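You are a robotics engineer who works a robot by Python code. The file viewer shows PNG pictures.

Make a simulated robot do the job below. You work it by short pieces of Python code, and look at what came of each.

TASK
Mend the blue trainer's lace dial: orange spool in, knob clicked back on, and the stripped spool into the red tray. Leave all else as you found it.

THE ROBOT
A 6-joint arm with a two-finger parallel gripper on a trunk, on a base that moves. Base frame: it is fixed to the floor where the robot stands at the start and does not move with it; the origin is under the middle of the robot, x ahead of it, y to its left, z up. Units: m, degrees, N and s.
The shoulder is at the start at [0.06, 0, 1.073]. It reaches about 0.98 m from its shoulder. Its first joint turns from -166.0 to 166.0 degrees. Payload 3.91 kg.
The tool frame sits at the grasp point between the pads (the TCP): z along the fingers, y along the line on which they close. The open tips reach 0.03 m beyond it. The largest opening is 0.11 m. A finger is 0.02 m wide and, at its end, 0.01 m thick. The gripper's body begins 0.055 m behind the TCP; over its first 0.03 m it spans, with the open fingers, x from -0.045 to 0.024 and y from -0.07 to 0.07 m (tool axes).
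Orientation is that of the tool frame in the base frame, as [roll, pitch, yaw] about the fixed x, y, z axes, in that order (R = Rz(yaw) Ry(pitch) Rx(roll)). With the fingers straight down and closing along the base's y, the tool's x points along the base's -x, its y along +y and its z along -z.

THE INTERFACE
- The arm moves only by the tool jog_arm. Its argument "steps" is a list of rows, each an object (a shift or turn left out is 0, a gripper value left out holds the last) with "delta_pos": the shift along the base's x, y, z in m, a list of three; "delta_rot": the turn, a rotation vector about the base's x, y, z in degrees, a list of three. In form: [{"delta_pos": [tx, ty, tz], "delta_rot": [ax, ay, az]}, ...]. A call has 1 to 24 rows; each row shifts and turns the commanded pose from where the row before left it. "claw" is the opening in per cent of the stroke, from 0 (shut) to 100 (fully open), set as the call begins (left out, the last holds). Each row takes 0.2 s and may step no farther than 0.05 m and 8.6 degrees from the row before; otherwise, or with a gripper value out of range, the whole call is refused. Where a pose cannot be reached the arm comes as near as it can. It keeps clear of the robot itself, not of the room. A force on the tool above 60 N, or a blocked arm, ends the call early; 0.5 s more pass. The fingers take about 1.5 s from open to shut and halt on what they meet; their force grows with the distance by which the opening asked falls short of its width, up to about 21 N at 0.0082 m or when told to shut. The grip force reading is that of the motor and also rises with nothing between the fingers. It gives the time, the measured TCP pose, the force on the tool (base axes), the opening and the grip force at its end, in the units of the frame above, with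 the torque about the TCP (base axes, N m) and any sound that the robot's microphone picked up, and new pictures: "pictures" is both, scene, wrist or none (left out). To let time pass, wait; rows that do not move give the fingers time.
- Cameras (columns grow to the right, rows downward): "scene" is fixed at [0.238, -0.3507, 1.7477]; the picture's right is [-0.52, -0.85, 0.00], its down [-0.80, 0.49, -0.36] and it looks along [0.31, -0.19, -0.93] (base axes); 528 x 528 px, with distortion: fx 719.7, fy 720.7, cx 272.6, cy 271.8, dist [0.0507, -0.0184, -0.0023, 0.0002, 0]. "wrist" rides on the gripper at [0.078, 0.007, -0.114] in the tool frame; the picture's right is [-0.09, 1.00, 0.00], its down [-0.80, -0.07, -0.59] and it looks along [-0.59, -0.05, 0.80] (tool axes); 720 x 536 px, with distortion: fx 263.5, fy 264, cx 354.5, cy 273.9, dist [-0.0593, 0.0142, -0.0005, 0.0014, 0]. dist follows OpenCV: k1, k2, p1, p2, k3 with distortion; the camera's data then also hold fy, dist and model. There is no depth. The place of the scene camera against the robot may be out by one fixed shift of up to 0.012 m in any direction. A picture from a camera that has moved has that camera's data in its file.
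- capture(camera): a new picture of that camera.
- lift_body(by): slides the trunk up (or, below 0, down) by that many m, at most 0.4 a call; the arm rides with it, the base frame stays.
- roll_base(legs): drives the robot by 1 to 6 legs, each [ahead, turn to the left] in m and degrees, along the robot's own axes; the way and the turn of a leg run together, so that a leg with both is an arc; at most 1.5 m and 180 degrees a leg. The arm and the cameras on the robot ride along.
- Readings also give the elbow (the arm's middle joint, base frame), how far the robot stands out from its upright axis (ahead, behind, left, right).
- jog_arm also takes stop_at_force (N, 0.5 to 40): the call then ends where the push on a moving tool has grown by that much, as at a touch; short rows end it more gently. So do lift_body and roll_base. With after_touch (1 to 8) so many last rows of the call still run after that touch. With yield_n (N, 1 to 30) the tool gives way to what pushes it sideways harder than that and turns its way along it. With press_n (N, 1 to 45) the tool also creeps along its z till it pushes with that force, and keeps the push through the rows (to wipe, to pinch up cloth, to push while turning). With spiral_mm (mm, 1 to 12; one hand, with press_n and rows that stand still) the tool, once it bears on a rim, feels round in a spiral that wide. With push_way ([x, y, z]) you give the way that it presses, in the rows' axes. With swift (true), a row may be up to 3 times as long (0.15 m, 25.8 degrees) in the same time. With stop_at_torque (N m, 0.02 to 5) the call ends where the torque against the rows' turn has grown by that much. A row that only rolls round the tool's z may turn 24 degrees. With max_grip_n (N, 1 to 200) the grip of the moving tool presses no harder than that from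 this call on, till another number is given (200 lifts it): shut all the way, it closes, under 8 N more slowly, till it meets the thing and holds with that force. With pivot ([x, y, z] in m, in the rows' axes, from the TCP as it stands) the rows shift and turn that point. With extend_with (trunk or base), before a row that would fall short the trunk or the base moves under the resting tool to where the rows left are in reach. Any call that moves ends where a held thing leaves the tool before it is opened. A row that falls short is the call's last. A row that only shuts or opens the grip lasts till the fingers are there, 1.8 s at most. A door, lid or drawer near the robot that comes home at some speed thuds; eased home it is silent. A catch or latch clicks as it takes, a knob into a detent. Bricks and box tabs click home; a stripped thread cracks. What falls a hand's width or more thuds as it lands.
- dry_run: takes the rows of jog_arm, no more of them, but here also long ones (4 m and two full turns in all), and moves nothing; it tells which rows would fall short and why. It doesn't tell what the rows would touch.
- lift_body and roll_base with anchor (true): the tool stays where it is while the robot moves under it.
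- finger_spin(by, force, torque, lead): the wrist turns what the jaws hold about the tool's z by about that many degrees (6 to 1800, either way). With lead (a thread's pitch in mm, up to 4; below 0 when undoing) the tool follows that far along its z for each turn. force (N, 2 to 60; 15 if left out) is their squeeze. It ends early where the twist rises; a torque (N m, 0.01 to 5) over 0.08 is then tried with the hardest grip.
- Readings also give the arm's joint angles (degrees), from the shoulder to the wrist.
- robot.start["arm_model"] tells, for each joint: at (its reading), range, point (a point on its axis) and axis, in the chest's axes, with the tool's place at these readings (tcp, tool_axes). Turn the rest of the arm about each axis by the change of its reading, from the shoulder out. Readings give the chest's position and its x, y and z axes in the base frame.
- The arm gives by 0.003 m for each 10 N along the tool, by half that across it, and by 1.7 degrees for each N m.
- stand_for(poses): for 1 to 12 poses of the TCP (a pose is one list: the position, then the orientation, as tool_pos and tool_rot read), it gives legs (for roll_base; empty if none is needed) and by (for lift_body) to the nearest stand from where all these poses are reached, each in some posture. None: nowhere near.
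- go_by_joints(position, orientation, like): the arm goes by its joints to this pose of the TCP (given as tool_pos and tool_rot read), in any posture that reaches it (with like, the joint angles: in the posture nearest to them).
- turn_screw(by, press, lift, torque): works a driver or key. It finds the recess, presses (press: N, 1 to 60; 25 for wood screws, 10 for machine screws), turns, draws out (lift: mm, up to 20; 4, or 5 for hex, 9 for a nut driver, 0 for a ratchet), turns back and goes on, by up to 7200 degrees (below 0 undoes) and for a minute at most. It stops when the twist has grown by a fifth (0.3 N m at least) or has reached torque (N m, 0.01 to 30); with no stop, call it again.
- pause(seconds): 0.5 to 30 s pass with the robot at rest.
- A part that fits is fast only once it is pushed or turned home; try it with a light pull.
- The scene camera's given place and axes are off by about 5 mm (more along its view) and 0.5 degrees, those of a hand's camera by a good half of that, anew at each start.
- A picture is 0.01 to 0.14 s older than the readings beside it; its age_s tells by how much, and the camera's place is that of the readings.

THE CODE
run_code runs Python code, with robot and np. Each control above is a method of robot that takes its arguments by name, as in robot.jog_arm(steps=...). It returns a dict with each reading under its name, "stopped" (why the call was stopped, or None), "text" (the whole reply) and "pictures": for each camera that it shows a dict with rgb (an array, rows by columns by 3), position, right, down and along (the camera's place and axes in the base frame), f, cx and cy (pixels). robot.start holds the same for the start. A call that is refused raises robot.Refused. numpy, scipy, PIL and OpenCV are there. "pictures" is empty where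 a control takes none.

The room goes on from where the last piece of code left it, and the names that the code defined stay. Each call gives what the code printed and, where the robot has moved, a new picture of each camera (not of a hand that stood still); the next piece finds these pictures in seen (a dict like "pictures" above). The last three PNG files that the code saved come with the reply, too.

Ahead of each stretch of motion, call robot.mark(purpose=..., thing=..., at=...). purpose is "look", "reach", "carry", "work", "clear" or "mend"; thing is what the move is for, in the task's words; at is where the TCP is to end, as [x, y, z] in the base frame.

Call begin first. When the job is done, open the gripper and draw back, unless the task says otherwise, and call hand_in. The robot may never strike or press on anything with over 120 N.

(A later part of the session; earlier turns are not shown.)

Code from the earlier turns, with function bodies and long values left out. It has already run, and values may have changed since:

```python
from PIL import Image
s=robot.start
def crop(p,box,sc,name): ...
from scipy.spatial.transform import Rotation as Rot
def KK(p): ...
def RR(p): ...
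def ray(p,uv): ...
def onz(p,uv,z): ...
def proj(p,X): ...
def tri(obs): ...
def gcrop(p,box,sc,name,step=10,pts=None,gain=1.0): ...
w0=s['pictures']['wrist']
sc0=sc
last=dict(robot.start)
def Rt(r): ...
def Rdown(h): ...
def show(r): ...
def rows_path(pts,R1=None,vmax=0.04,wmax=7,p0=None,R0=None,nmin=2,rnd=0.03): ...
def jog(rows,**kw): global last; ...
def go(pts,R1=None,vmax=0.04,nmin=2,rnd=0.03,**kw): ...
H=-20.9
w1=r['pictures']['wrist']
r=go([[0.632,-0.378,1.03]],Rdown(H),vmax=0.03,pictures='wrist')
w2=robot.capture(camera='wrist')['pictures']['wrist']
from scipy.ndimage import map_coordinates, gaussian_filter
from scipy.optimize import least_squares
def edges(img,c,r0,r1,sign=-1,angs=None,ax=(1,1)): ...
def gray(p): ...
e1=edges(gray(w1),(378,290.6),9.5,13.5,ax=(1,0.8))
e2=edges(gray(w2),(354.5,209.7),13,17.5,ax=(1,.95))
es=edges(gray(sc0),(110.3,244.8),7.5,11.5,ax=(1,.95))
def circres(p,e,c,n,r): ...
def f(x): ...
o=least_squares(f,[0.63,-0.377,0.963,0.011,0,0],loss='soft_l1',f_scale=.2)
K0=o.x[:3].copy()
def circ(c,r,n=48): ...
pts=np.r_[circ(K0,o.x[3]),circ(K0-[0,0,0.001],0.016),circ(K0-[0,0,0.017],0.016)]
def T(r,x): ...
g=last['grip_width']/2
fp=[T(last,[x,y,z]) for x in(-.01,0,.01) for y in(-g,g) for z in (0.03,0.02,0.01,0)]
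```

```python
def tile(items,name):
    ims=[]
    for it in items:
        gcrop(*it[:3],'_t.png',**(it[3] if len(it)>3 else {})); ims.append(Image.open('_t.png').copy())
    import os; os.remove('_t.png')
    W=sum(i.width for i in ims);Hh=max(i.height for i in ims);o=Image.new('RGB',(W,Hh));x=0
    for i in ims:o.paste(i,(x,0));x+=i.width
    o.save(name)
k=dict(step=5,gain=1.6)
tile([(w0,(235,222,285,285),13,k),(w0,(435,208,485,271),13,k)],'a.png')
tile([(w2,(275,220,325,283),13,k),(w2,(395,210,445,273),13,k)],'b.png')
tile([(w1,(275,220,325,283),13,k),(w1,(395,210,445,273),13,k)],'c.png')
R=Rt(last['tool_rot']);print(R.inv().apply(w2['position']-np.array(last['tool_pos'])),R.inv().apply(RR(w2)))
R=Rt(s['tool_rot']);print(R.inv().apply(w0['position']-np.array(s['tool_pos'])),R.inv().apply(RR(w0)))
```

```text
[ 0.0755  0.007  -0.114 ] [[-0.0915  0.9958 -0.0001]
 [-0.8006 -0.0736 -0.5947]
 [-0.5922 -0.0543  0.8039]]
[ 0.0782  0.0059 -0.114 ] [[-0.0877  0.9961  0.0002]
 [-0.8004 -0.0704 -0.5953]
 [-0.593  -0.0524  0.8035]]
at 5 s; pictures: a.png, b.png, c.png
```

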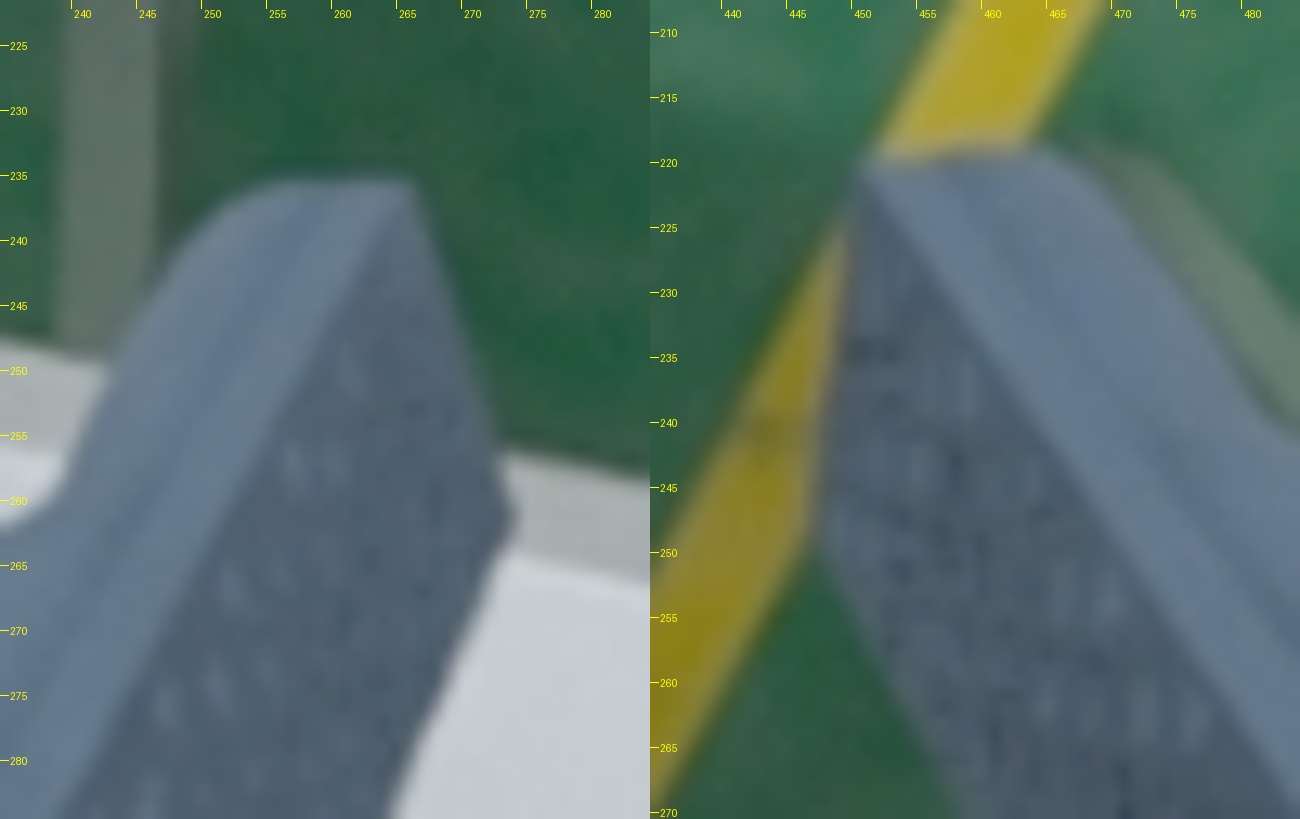

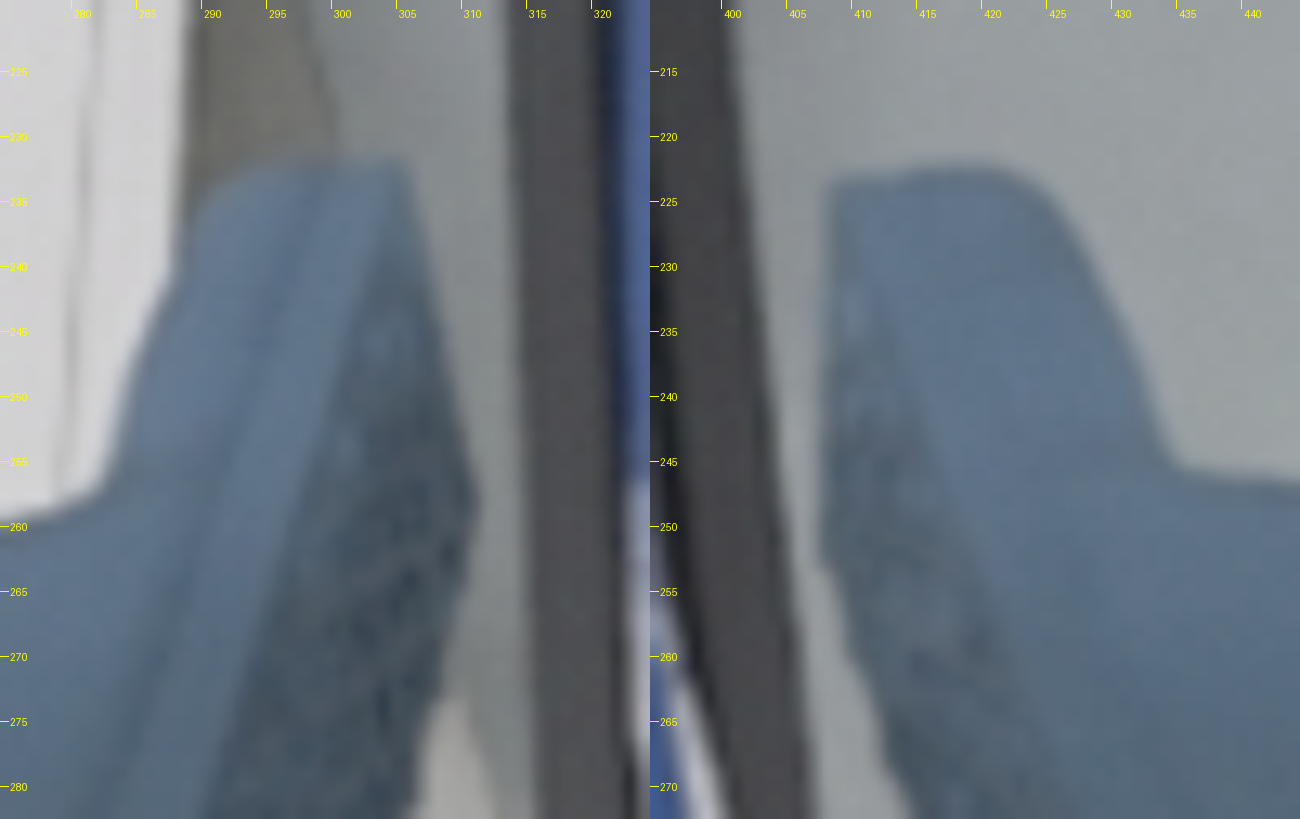

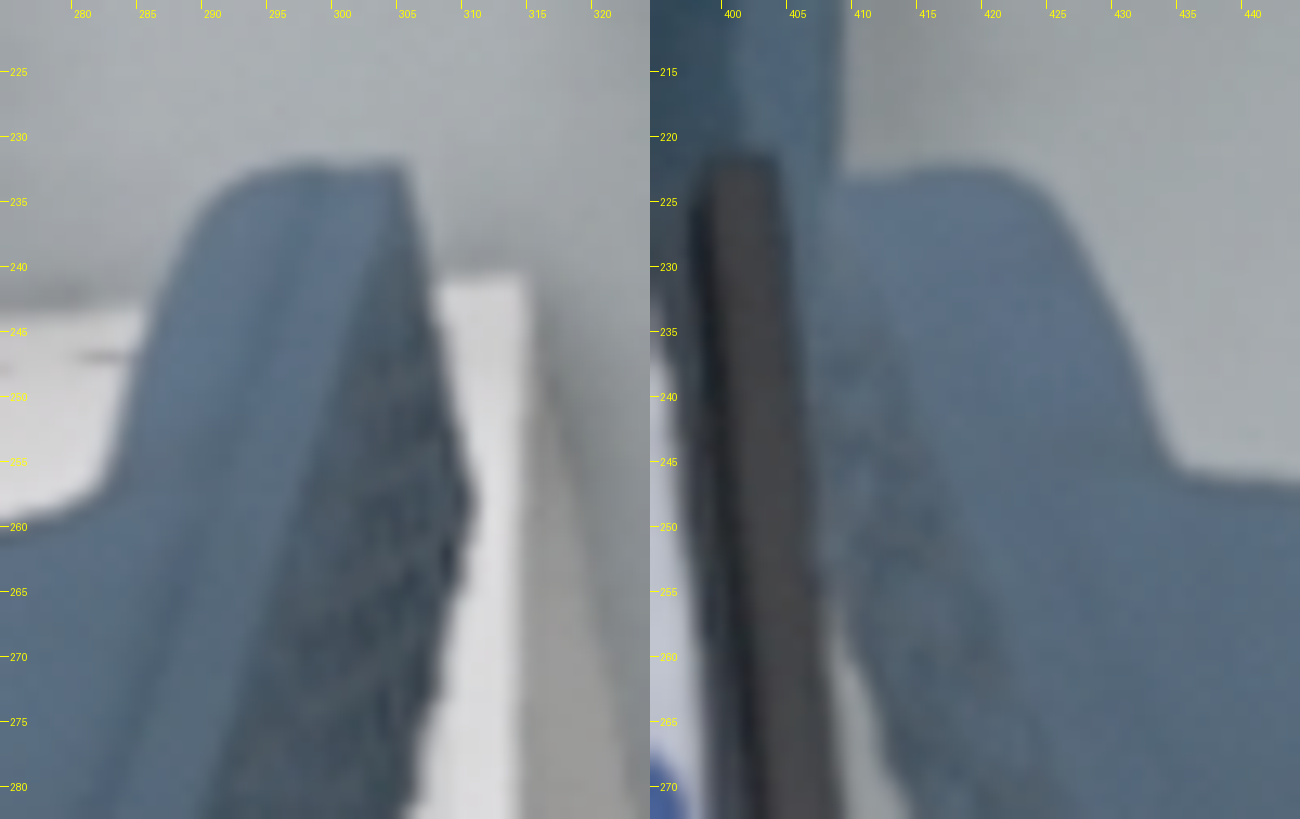

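```python
am=s['arm_model']
def fk(r):
    q=np.array(r['joint angles'])-np.array(am['at']); p=np.array(am['tcp']); R=np.array(am['tool_axes']).T
    for i in range(6,-1,-1):
        ax=np.array(am['axis'][i]); 
        if not ax.any(): continue
        Q=Rot.from_rotvec(ax/np.linalg.norm(ax)*np.radians(q[i])).as_matrix(); c=np.array(am['point'][i]); p=c+Q@(p-c); R=Q@R
    C=np.array(r['chest axes']).T
    return np.array(r['chest position'])+C@p,Rot.from_matrix(C@R).as_euler('xyz',degrees=True)
Rct=Rt(s['tool_rot']).inv().apply(RR(w0)); pct=np.array([0.078,0.007,-0.114])
def toolfromcam(p):
    R=RR(p).T@Rct; return p['position']-R@pct,Rot.from_matrix(R).as_euler('xyz',degrees=True)
for p in (w0,w1,w2): print(toolfromcam(p))
print(fk(s),fk(last)); print(last['text'])
print(r['pictures']['wrist']['position'],w2['position'],seen['wrist']['position'])
ct=dict(w0); ct.update(position=pct,right=Rct[0],down=Rct[1],along=Rct[2])
obs=[(0.11,-1,1,(266.2,235.2)),(0.11,-1,-1,(274.5,261.2)),(0.11,1,1,(450.3,220.2)),(0.11,1,-1,(446.7,248.8)),
(0.0603,-1,1,(305.6,231.8)),(0.0603,-1,-1,(311.4,258.2)),(0.0603,1,1,(408.1,223.3)),(0.0603,1,-1,(407.4,251.5))]
def f(x):
    return np.concatenate([proj(ct,[x[0]+sx*x[3],x[1]+sy*(g/2+x[4]),x[2]])[0]-uv for g,sy,sx,uv in obs])
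o=least_squares(f,[0,0,0.03,0.01,0]);print(o.x,o.fun)
```

```text
(array([ 0.1722, -0.3951,  1.0887]), array([180.,   0., 180.]))
(array([ 0.5407, -0.3589,  1.0482]), array([-179.8627,   -0.2042,  159.0659]))
(array([ 0.6343, -0.3806,  1.0287]), array([179.6783,   0.257 , 159.086 ]))
(array([ 0.1718, -0.3933,  1.0886]), array([ 179.9038,   -0.033 , -179.9885])) (array([ 0.6328, -0.3789,  1.0292]), array([179.7702,   0.2429, 159.2157]))
time_s: 4.6
tool_pos: [0.6321, -0.3795, 1.0288]
tool_rot: [179.7, 0.3, 159.3]
force: [0.8, 0.1, 0.0]
moment: [0.02, 0.02, 0.0]
grip_width: 0.0603
grip_force: 0.1
joint angles: [33.6, 47.9, 0.0, 60.2, 0.3, 71.7, -12.9]
elbow: [0.3261, -0.1778, 1.3119]
joints allow a turn about the tool's z of: [180.0, -160.0]
trunk travel left (down, up): [-0.498, 0.112]
robot x, y, heading: [-0.0002, -0.0007, -0.1]
stands out: [0.686, 0.26, 0.263, 0.44]
chest position: [0.0006, -0.0, 1.0731]
chest axes: [[1.0, 0.0001, -0.0002], [-0.0001, 1.0, 0.0001], [0.0002, -0.0001, 1.0]]
[ 0.5632 -0.3466  1.1424] [ 0.5632 -0.3466  1.1424] [ 0.5632 -0.3466  1.1424]
[-0.0032  0.0019  0.0293  0.0097  0.0008] [-0.1107 -0.144  -0.083   0.1327 -0.0114  0.118  -0.184  -0.2897  0.0788
 -0.1242  0.1196  0.2972  0.2125  0.1573 -0.0405 -0.1455]
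at 5 s; pictures: none, as the robot has not moved
```

```python
pct2=pct-np.array([o.x[0],o.x[1],o.x[2]-0.03])
ct2=dict(ct); ct2['position']=pct2
def best(r,p=None):
    ps=[np.array(r['tool_pos'])];Rs=[Rt(r['tool_rot'])];w=[1.]
    if 'joint angles' in r:
        a,b=fk(r);ps.append(a);Rs.append(Rt(b));w.append(.7)
    wr=list(w)
    if p is not None:
        a,b=toolfromcam(p);ps.append(a);Rs.append(Rt(b));w.append(.2);wr.append(2)
    return np.average(ps,0,w),Rot.concatenate(Rs).mean(wr)
def fix(p,r):
    P,R=best(r,p); q=dict(p); A=R.apply(Rct)
    q.update(position=P+R.apply(pct2),right=A[0],down=A[1],along=A[2],P=P,R=R); return q
W0=fix(w0,s);W1=fix(w1,dict(tool_pos=[0.5395,-0.3583,1.0499],tool_rot=[-179.8,-0.2,159.1]));W2=fix(w2,last)
def f(x):
    n=np.array([0,0,1.])
    return np.r_[circres(W1,e1,x[:3],n,x[3]),circres(W2,e2,x[:3],n,x[3])]*1000
o2=least_squares(f,[0.63,-0.377,0.963,0.011],loss='soft_l1',f_scale=.2);print(o2.x,np.std(o2.fun))
K0=o2.x[:3].copy()
def fitc(p,e,z,r=None):
    X=np.array([onz(p,uv,z) for uv in e])[:,:2]
    q=least_squares(lambda x:(np.linalg.norm(X-x[:2],axis=1)-(x[2] if r is None else r))*1000,[*X.mean(0),0.01],loss='soft_l1',f_scale=.15)
    return q.x,np.std(q.fun)
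print(fitc(W2,e2,K0[2]),fitc(W1,e1,K0[2]),fitc(sc0,es,K0[2]),W2['P'])
print('spool',tri([(W1,(242.7,221)),(W2,(202.5,161.5))]))
print('c1',tri([(W0,(288.5,311.7)),(W1,(222.5,201))]))
print('c2',tri([(W0,(313.5,316)),(W1,(258,197.3))]))
print('eyelets',tri([(W1,(355.3,288.5)),(W2,(328.3,220))]),tri([(W1,(396.8,285.5)),(W2,(382.5,215))]),tri([(W1,(358.8,298.5)),(W2,(332.5,234))]),tri([(W1,(376.5,307.7)),(W2,(356.5,244))]))
print('tab',tri([(W1,(368,259.7)),(W2,(341.2,171))]))
gcrop(W2,(170,125,245,190),14,'a.png',5)
```

```text
[ 0.6273 -0.3782  0.9631  0.0111] 0.39916065651467464
(array([ 0.6272, -0.3787,  0.011 ]), np.float64(0.09503711621107351)) (array([ 0.6274, -0.3777,  0.0112]), np.float64(0.10500320879839388)) (array([ 0.6278, -0.3643,  0.0112]), np.float64(0.15504143126571052)) [ 0.6326 -0.3794  1.0289]
spool (array([ 0.5463, -0.5599,  0.7855]), [0.000485848042033751, 0.0004858480420338615])
c1 (array([ 0.5087, -0.5797,  0.7651]), [0.00023428932320049972, 0.00023428932320032622])
c2 (array([ 0.5298, -0.5252,  0.763 ]), [0.0007109739157047775, 0.0007109739157047255])
eyelets (array([ 0.6369, -0.4078,  0.9331]), [0.00038741103348567636, 0.00038741103348576233]) (array([ 0.6532, -0.3641,  0.933 ]), [0.0004619728037540755, 0.00046197280375411]) (array([ 0.6481, -0.4091,  0.9382]), [0.0006959873567028792, 0.0006959873567027536]) (array([ 0.6608, -0.3928,  0.9484]), [0.0001571751372298855, 0.00015717513722995506])
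tab (array([ 0.604 , -0.3777,  0.939 ]), [0.0005839600272990966, 0.0005839600272991053])
at 5 s; pictures: a.png
```

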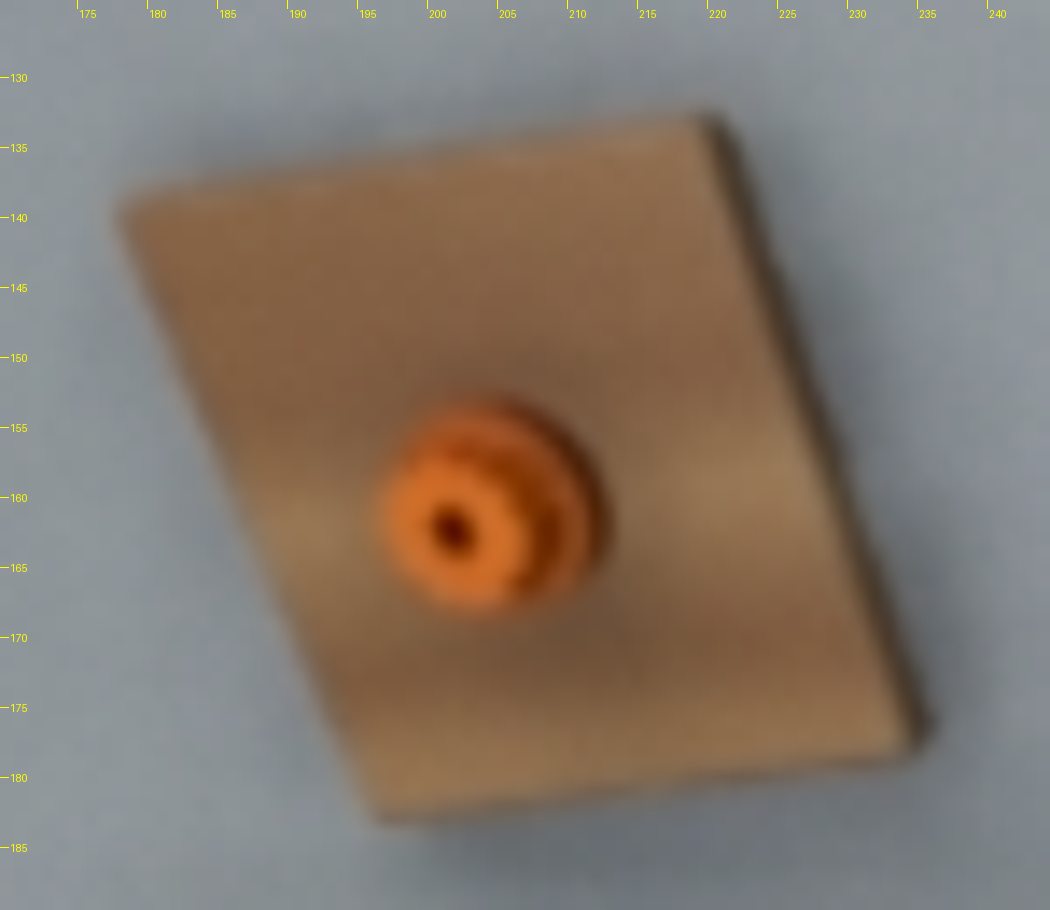

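```python
cmdR=Rdown(H)*Rt([-179.8,-0.2,159.1]).inv()*Rdown(H)
cmdP=np.array([0.6323,-0.3794,1.0293])
def jog(rows,**kw):
    global last,cmdP,cmdR
    r=robot.jog_arm(steps=rows,**kw); last=r; show(r)
    for x in rows:
        cmdP=cmdP+np.array(x.get('delta_pos',[0,0,0])); cmdR=Rot.from_rotvec(x.get('delta_rot',[0,0,0]),degrees=True)*cmdR
    b=best(r,r['pictures'].get('wrist'))
    print('    cmd',cmdP,'best',b[0],b[1].as_euler('xyz',degrees=True))
    if r['stopped'] or 'press_n' in kw or 'yield_n' in kw: cmdP=b[0].copy()
    return r
def go(pts,R1=None,vmax=0.04,nmin=2,rnd=0.03,tail=0,**kw):
    return jog(rows_path(pts,R1,vmax=vmax,nmin=nmin,rnd=rnd,p0=cmdP,R0=cmdR)+still(tail),**kw)
def still(n): return [dict(delta_pos=[0,0,0]) for _ in range(n)]
robot.mark(purpose='reach',thing='knob',at=[0.6275,-0.3786,0.979])
r=go([[0.6275,-0.3786,1.005],[0.6275,-0.3786,0.979]],Rdown(H),vmax=0.012,claw=42,pictures='wrist')
W3=fix(r['pictures']['wrist'],r)
pts=np.r_[circ(K0,0.0111),circ(K0-[0,0,0.001],0.016),circ(K0-[0,0,0.017],0.016)]
gcrop(W3,(295,190,420,295),9,'a.png',5,pts=proj(W3,pts),gain=1.3)
```

```text
{'time_s': 6.3, 'tool_pos': [0.6282, -0.3792, 0.9791], 'tool_rot': [179.7, 0.3, 159.3], 'force': [0.0, -0.8, 0.2], 'moment': [-0.01, -0.01, 0.03], 'grip_width': 0.0461, 'grip_force': 0.0, 'stopped': None}
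    []
    cmd [ 0.6275 -0.3786  0.979 ] best [ 0.628  -0.3789  0.9792] [179.76     0.2313 159.2061]
at 6 s; pictures: scene, wrist, a.png
```

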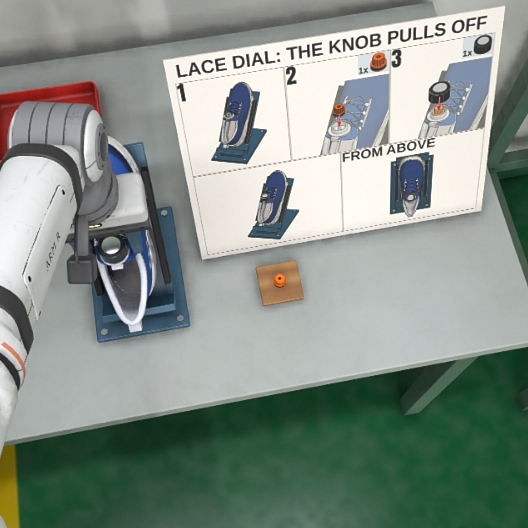

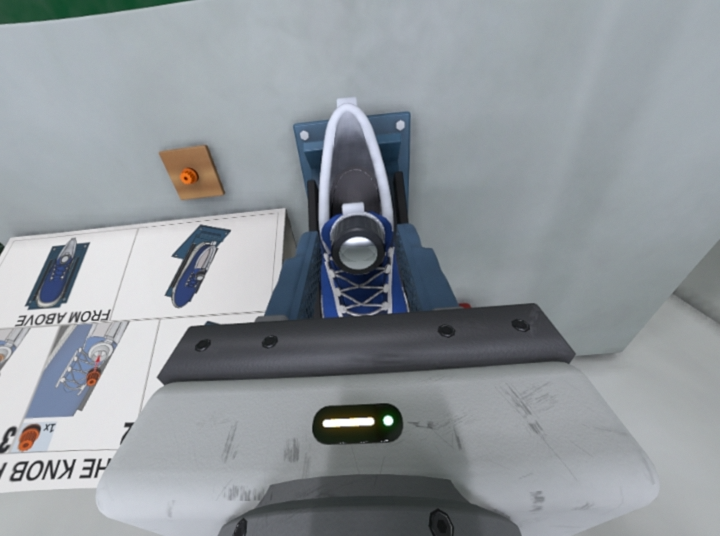

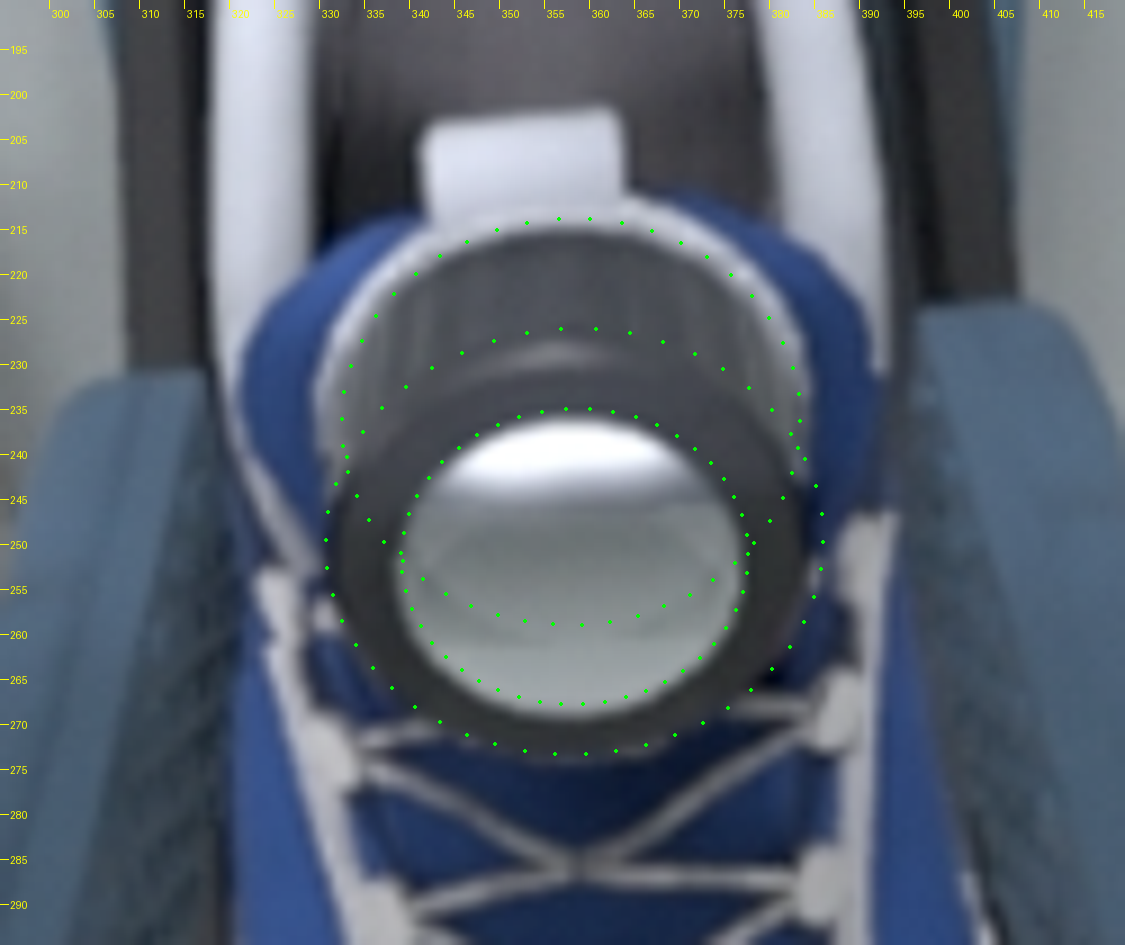

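```python
e3=edges(gray(W3),(357.8,252.5),16.5,22,ax=(1,.87))
print(fitc(W3,e3,K0[2]),fitc(W3,e3,K0[2]+.001))
robot.mark(purpose='reach',thing='knob',at=[0.6275,-0.3786,0.979])
r=jog(still(3),claw=0,pictures='wrist')
W4=fix(r['pictures']['wrist'],r); rK=r
e4=edges(gray(W4),(357.8,252.5),16.5,22,ax=(1,.87)); print(fitc(W4,e4,K0[2]))
gcrop(W4,(295,190,420,295),9,'a.png',5,gain=1.3)
```

```text
(array([ 0.628 , -0.3789,  0.011 ]), np.float64(0.07641372682216238)) (array([ 0.6274, -0.3786,  0.0109]), np.float64(0.07582135394881746))
{'time_s': 7.5, 'tool_pos': [0.6284, -0.3793, 0.9788], 'tool_rot': [-179.8, 0.2, 159.2], 'force': [2.1, -2.4, 0.2], 'moment': [-0.02, -0.05, -0.01], 'grip_width': 0.031, 'grip_force': 21.1, 'stopped': None}
    ['mean force: [0.85, -0.97, -0.29]']
    cmd [ 0.6275 -0.3786  0.979 ] best [ 0.6284 -0.3787  0.9791] [-179.7382    0.197   159.1877]
(array([ 0.6282, -0.3786,  0.011 ]), np.float64(0.11778455439940463))
at 8 s; pictures: scene, wrist, a.png
```

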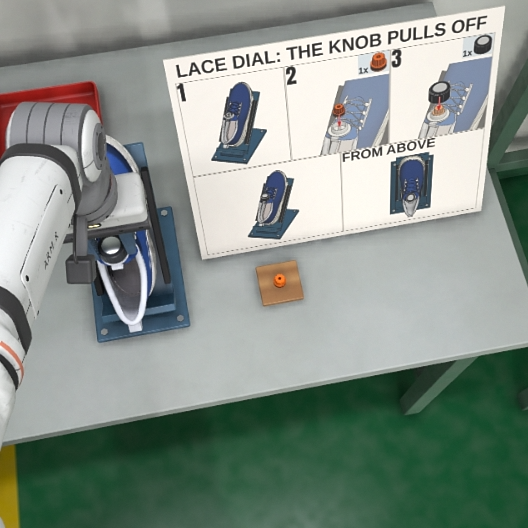

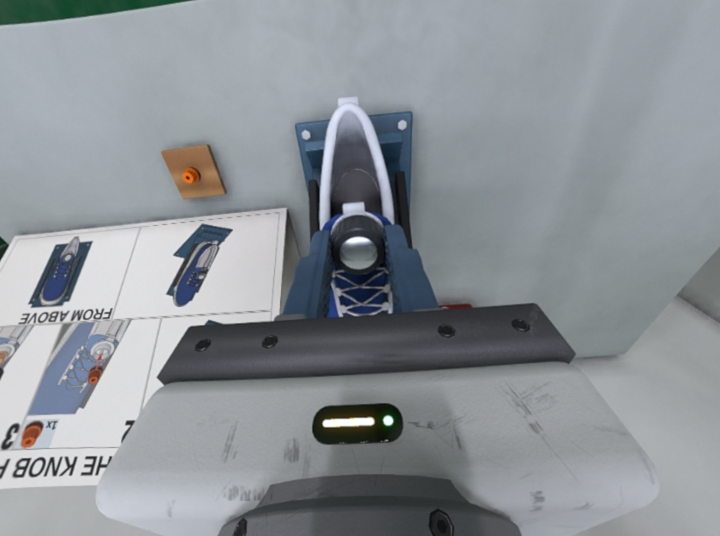

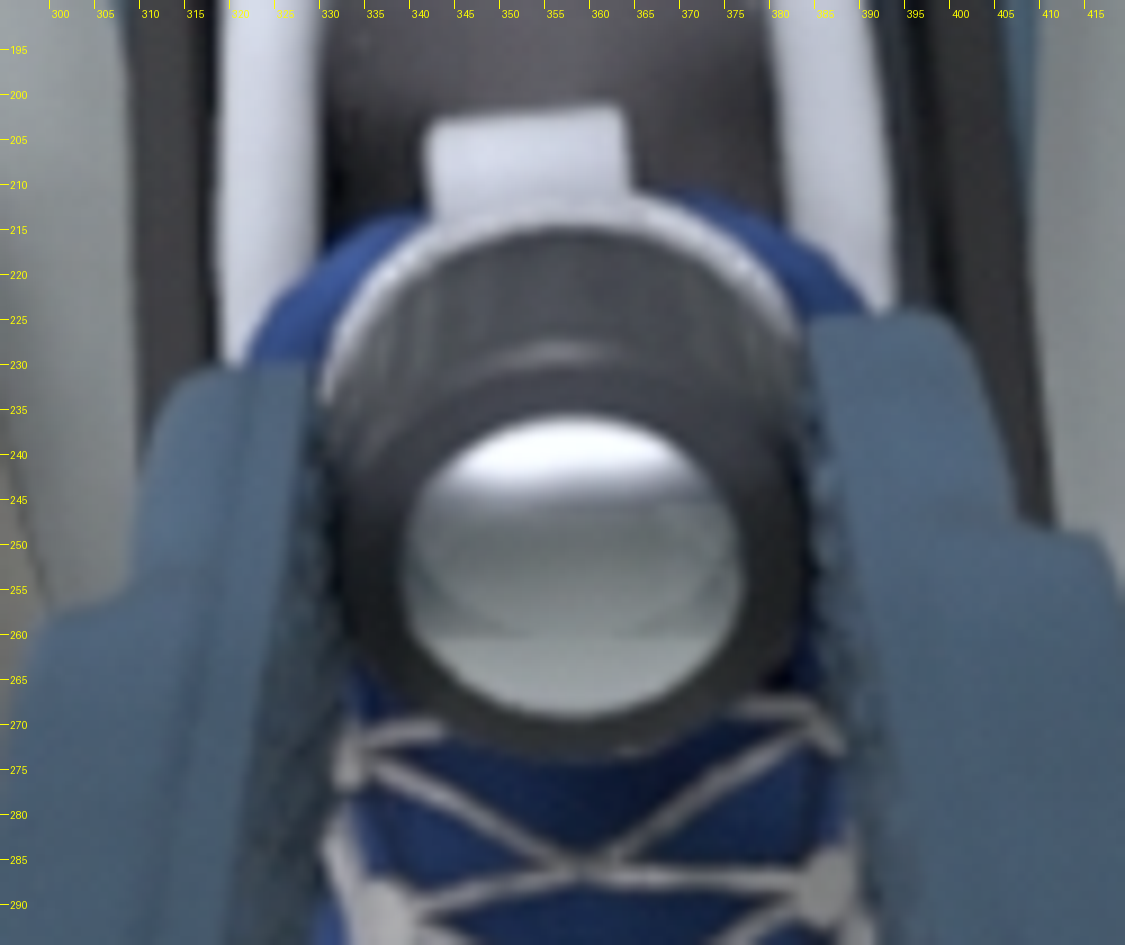

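```python
robot.mark(purpose='work',thing='knob',at=[0.628,-0.3788,1.024])
dz=[.002,.002,.002,.002,.003,.004,.006,.008,.01,.006]
rows=[dict(delta_pos=[0,0,d]) for d in dz]; rows[0]['delta_pos']=[0.0004,-0.0002,.002]
r=jog(rows,pictures='both')
W5=fix(r['pictures']['wrist'],r)
gcrop(W5,(295,170,420,295),8,'a.png',5,gain=1.3)
gcrop(r['pictures']['scene'],(80,215,150,285),14,'b.png',5)
```

```text
{'time_s': 9.9, 'tool_pos': [0.6274, -0.3796, 1.0258], 'tool_rot': [-179.8, 0.2, 159.2], 'force': [-0.5, 0.2, -0.6], 'moment': [0.0, 0.01, -0.01], 'grip_width': 0.031, 'grip_force': 21.1, 'stopped': None}
    ['heard: pop']
    cmd [ 0.6279 -0.3788  1.024 ] best [ 0.6279 -0.3795  1.0254] [-179.7657    0.1583  159.1707]
at 10 s; pictures: scene, wrist, a.png, b.png
```

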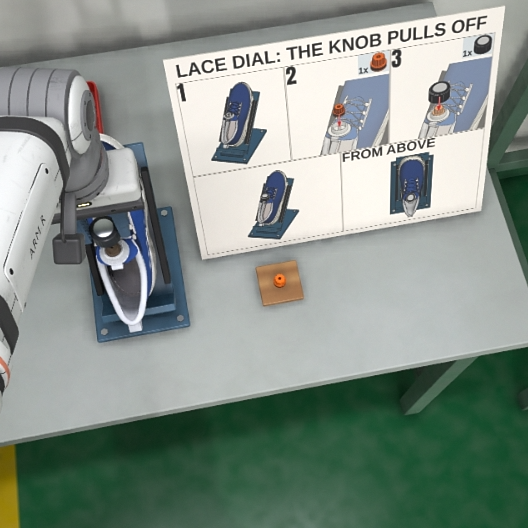

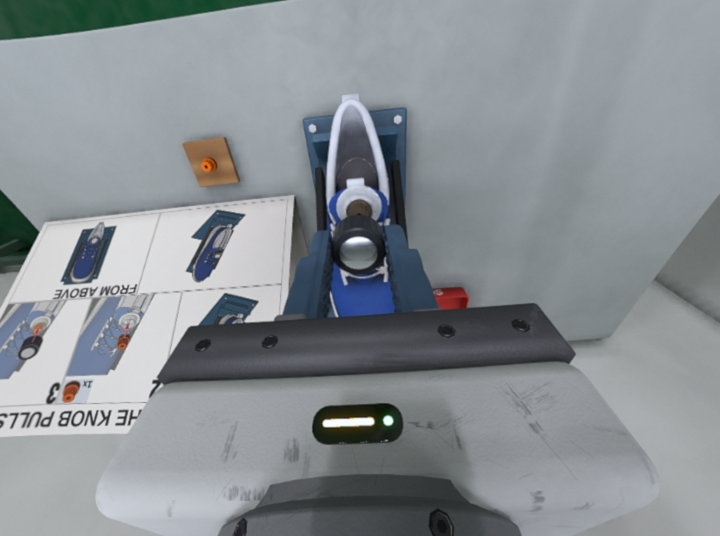

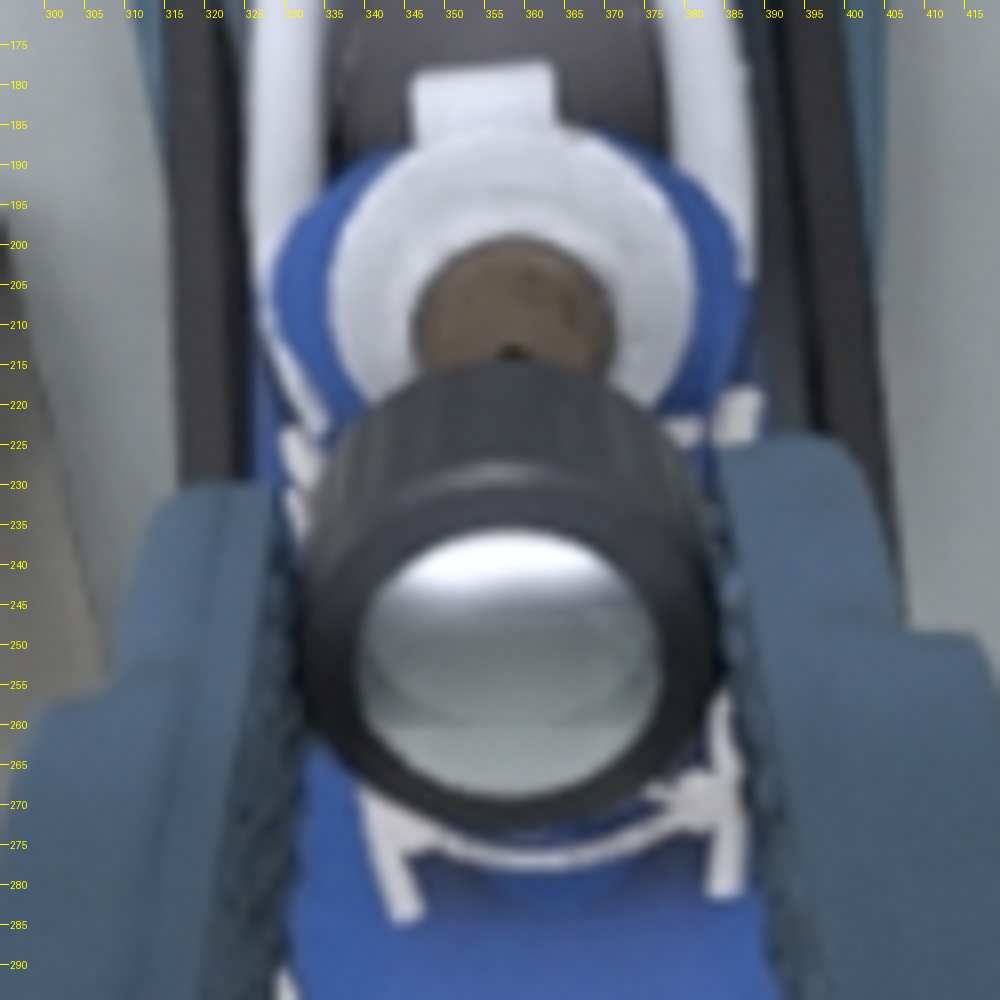

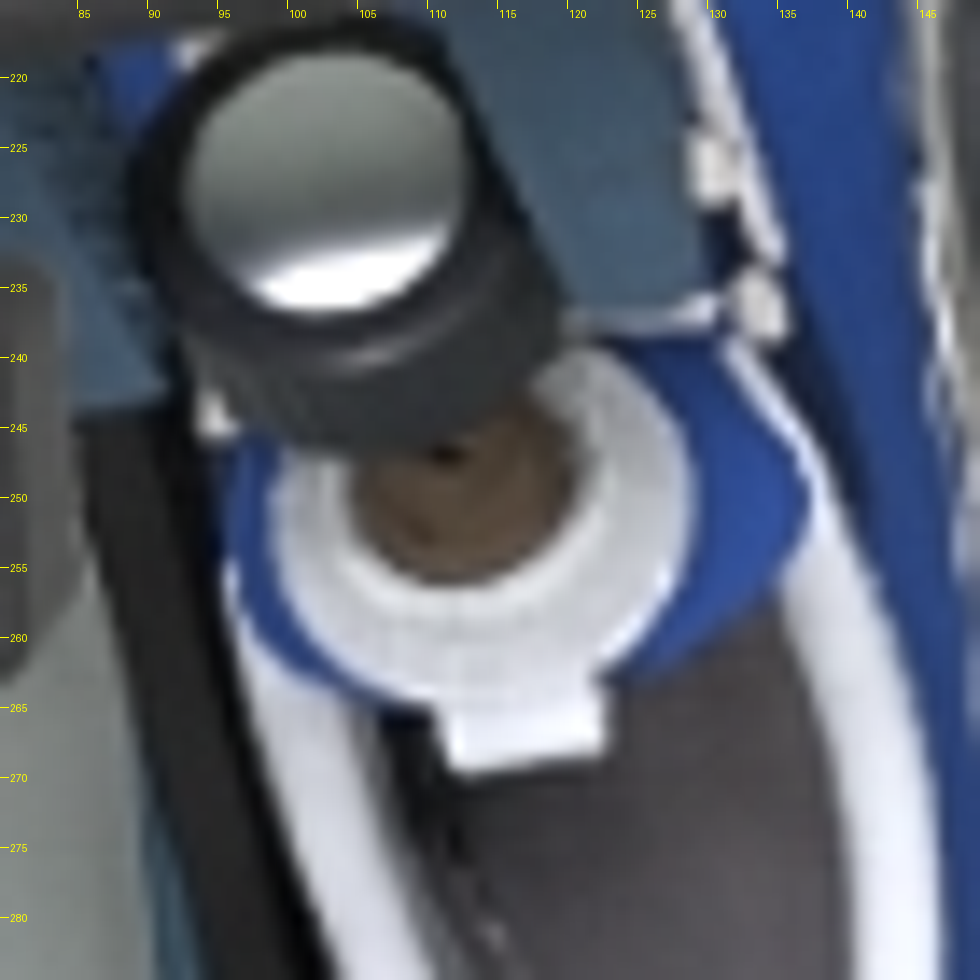

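```python
KP=np.array([0.482,-0.530])
rows=rows_path([[0.56,-0.455,1.024],[*KP,0.95],[*KP,0.812]],p0=cmdP,R0=cmdR,rnd=0.06)
print(robot.dry_run(steps=rows+[dict(delta_pos=[0,0,-0.03])])['text'])
robot.mark(purpose='carry',thing='knob',at=[*KP,0.794])
r=jog(rows,pictures='both')
W6=fix(r['pictures']['wrist'],r); sc6=r['pictures']['scene']
```

```text
every row is in reach
{'time_s': 12.7, 'tool_pos': [0.483, -0.5309, 0.8121], 'tool_rot': [-180.0, 0.0, 159.3], 'force': [0.5, 0.7, -0.7], 'moment': [-0.02, -0.01, -0.01], 'grip_width': 0.031, 'grip_force': 21.4, 'stopped': None}
    []
    cmd [ 0.482 -0.53   0.812] best [ 0.4827 -0.5308  0.8117] [-179.9345    0.0419  159.1925]
at 13 s; pictures: scene, wrist
```

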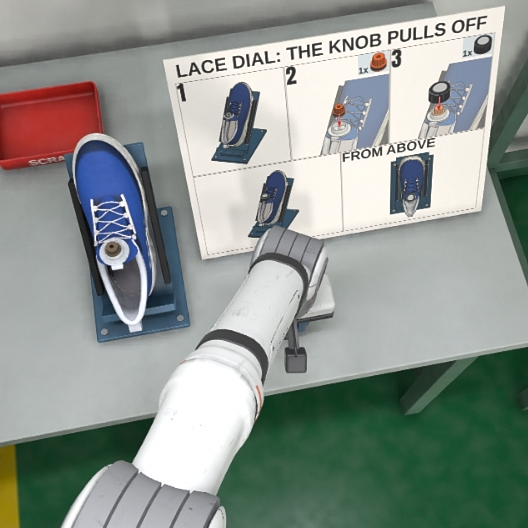

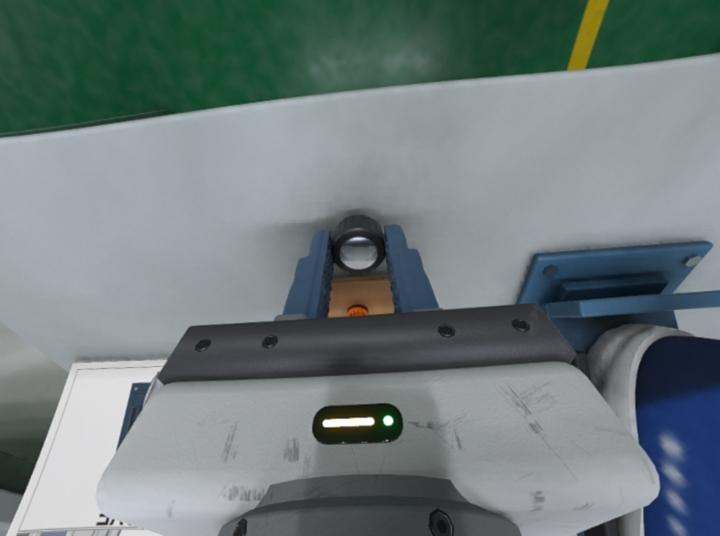

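```python
print(tri([(W6,(550,271)),(W1,(332.5,191.8))]),tri([(W6,(692,261)),(W1,(402.8,185.3))]))
r=jog([dict(delta_pos=[0,0,-d]) for d in [.005,.004,.003]+[.0015]*10],stop_at_force=2.5,pictures='wrist')
W7=fix(r['pictures']['wrist'],r)
gcrop(sc6,(80,215,150,285),14,'a.png',5)
gcrop(W6,(320,265,400,325),12,'b.png',5,gain=1.3)
gcrop(W7,(295,190,420,325),8,'c.png',5,gain=1.3)
```

```text
(array([ 0.5727, -0.4149,  0.7702]), [0.00019183191701154252, 0.00019183191701128898]) (array([ 0.61  , -0.3159,  0.7704]), [0.00047138755677577363, 0.00047138755677600874])
{'time_s': 15.2, 'tool_pos': [0.4808, -0.5304, 0.794], 'tool_rot': [-180.0, 0.0, 159.3], 'force': [0.4, 0.4, -0.1], 'moment': [0.0, 0.04, 0.0], 'grip_width': 0.031, 'grip_force': 21.5, 'stopped': "stopped in row 10: the force on the tool changed by as much as was asked; the commanded pose now lies on the row's line, as far along as the tool got"}
    ["stopped in row 10: the force on the tool changed by as much as was asked; the commanded pose now lies on the row's line, as far along as the tool got"]
    cmd [ 0.482 -0.53   0.785] best [ 0.4813 -0.5302  0.7938] [-179.9596    0.034   159.2482]
at 15 s; pictures: scene, wrist, a.png, b.png, c.png
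```

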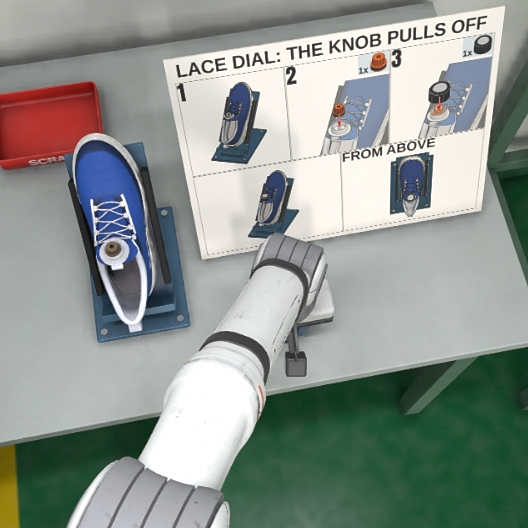

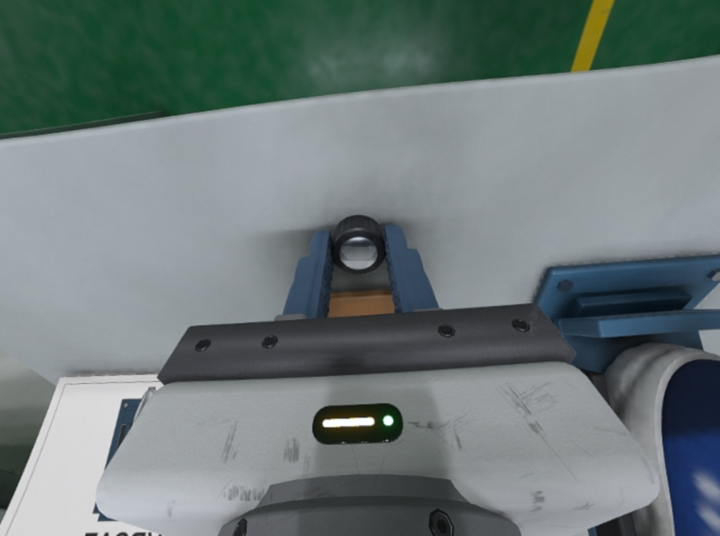

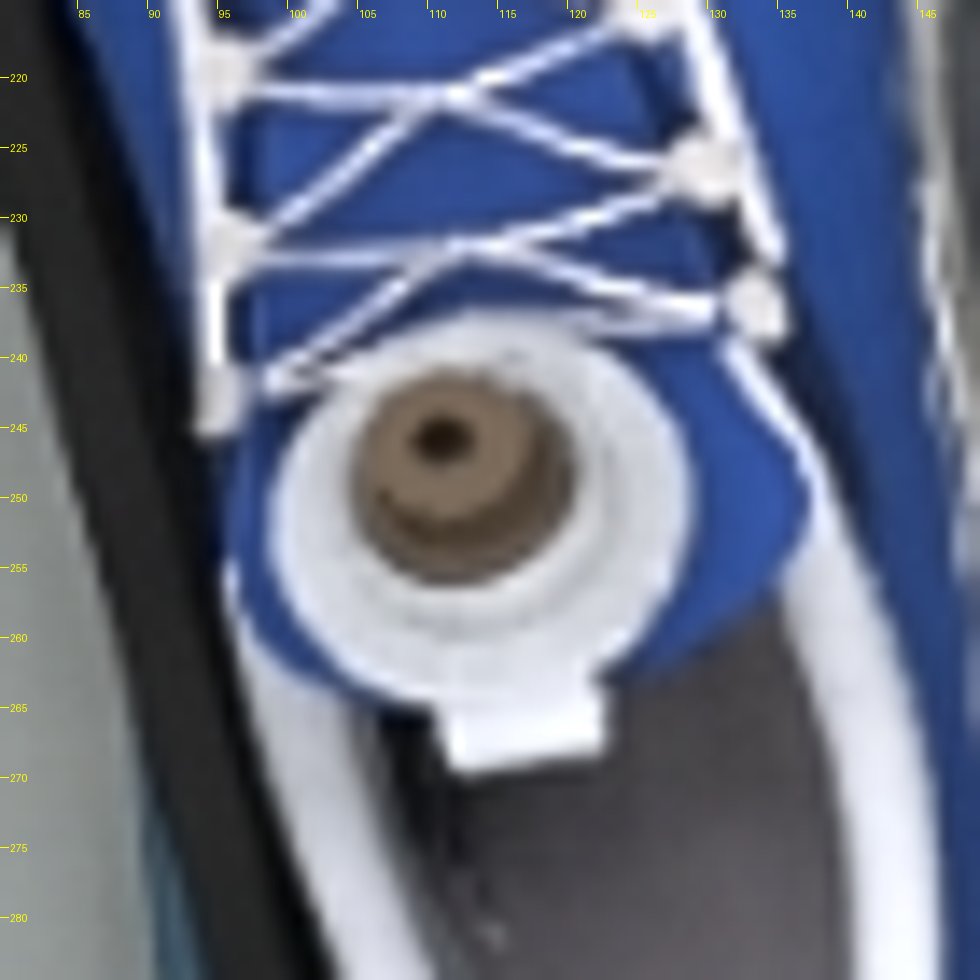

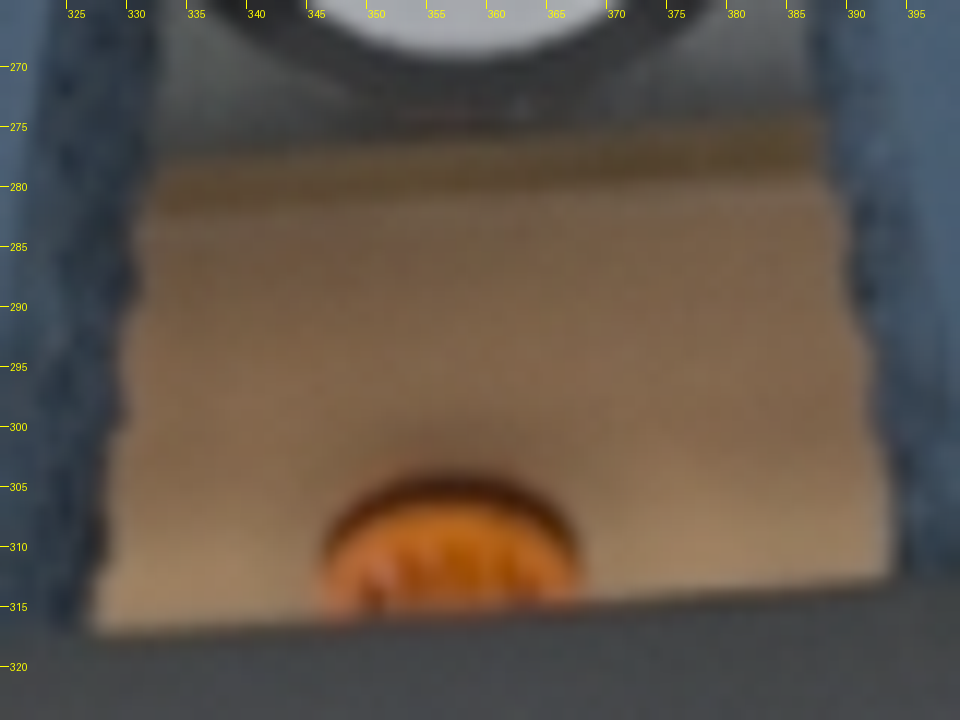

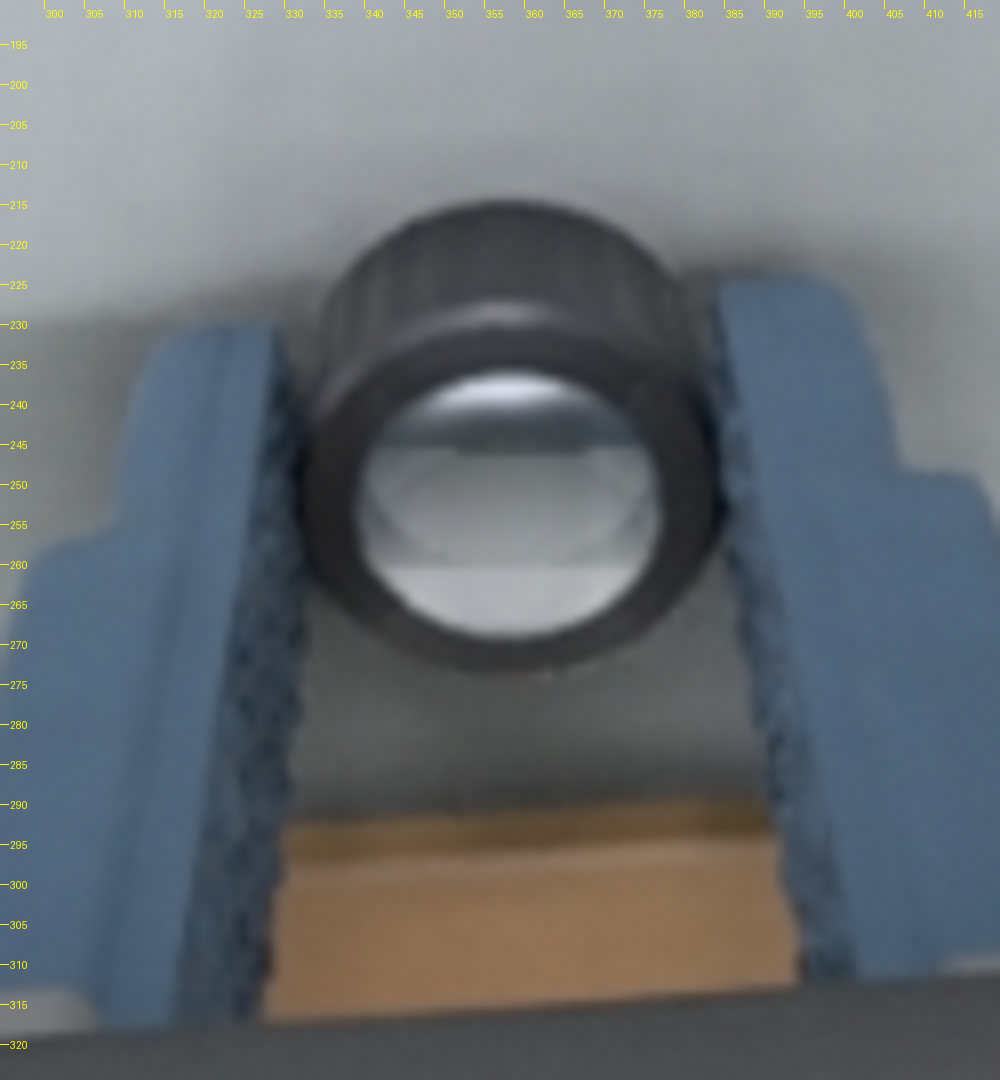

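```python
KPz=0.794
cmdP=np.array([0.482,-0.530,0.794])
robot.mark(purpose='clear',thing='knob',at=[*KP,0.794])
r=jog(still(2),claw=40,pictures='wrist'); W8=fix(r['pictures']['wrist'],r)
D=np.array([0.6280,-0.3788])
robot.mark(purpose='reach',thing='stripped spool',at=[*D,1.012])
r=go([[*KP,0.96],[0.56,-0.455,1.025],[*D,1.012]],rnd=0.06,pictures='both')
W9=fix(r['pictures']['wrist'],r); sc9=r['pictures']['scene']
gcrop(W9,(320,180,400,260),12,'a.png',5,gain=1.2)
gcrop(W8,(295,190,420,295),8,'b.png',5,gain=1.3)
```

```text
{'time_s': 16.0, 'tool_pos': [0.481, -0.5304, 0.7937], 'tool_rot': [-180.0, 0.0, 159.3], 'force': [-0.2, 0.5, 0.9], 'moment': [0.0, -0.03, 0.03], 'grip_width': 0.0441, 'grip_force': 0.1, 'stopped': None}
    ['mean force: [0.01, 0.24, 0.2]']
    cmd [ 0.482 -0.53   0.794] best [ 0.4816 -0.5305  0.7938] [-179.9506    0.0398  159.2318]
{'time_s': 19.0, 'tool_pos': [0.627, -0.3778, 1.013], 'tool_rot': [-180.0, 0.0, 159.3], 'force': [-0.3, -0.2, -0.1], 'moment': [0.01, -0.04, -0.03], 'grip_width': 0.0441, 'grip_force': 0.1, 'stopped': None}
    []
    cmd [ 0.628  -0.3788  1.012 ] best [ 0.6271 -0.378   1.0131] [-179.9037    0.0573  159.1339]
at 19 s; pictures: scene, wrist, a.png, b.png
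```

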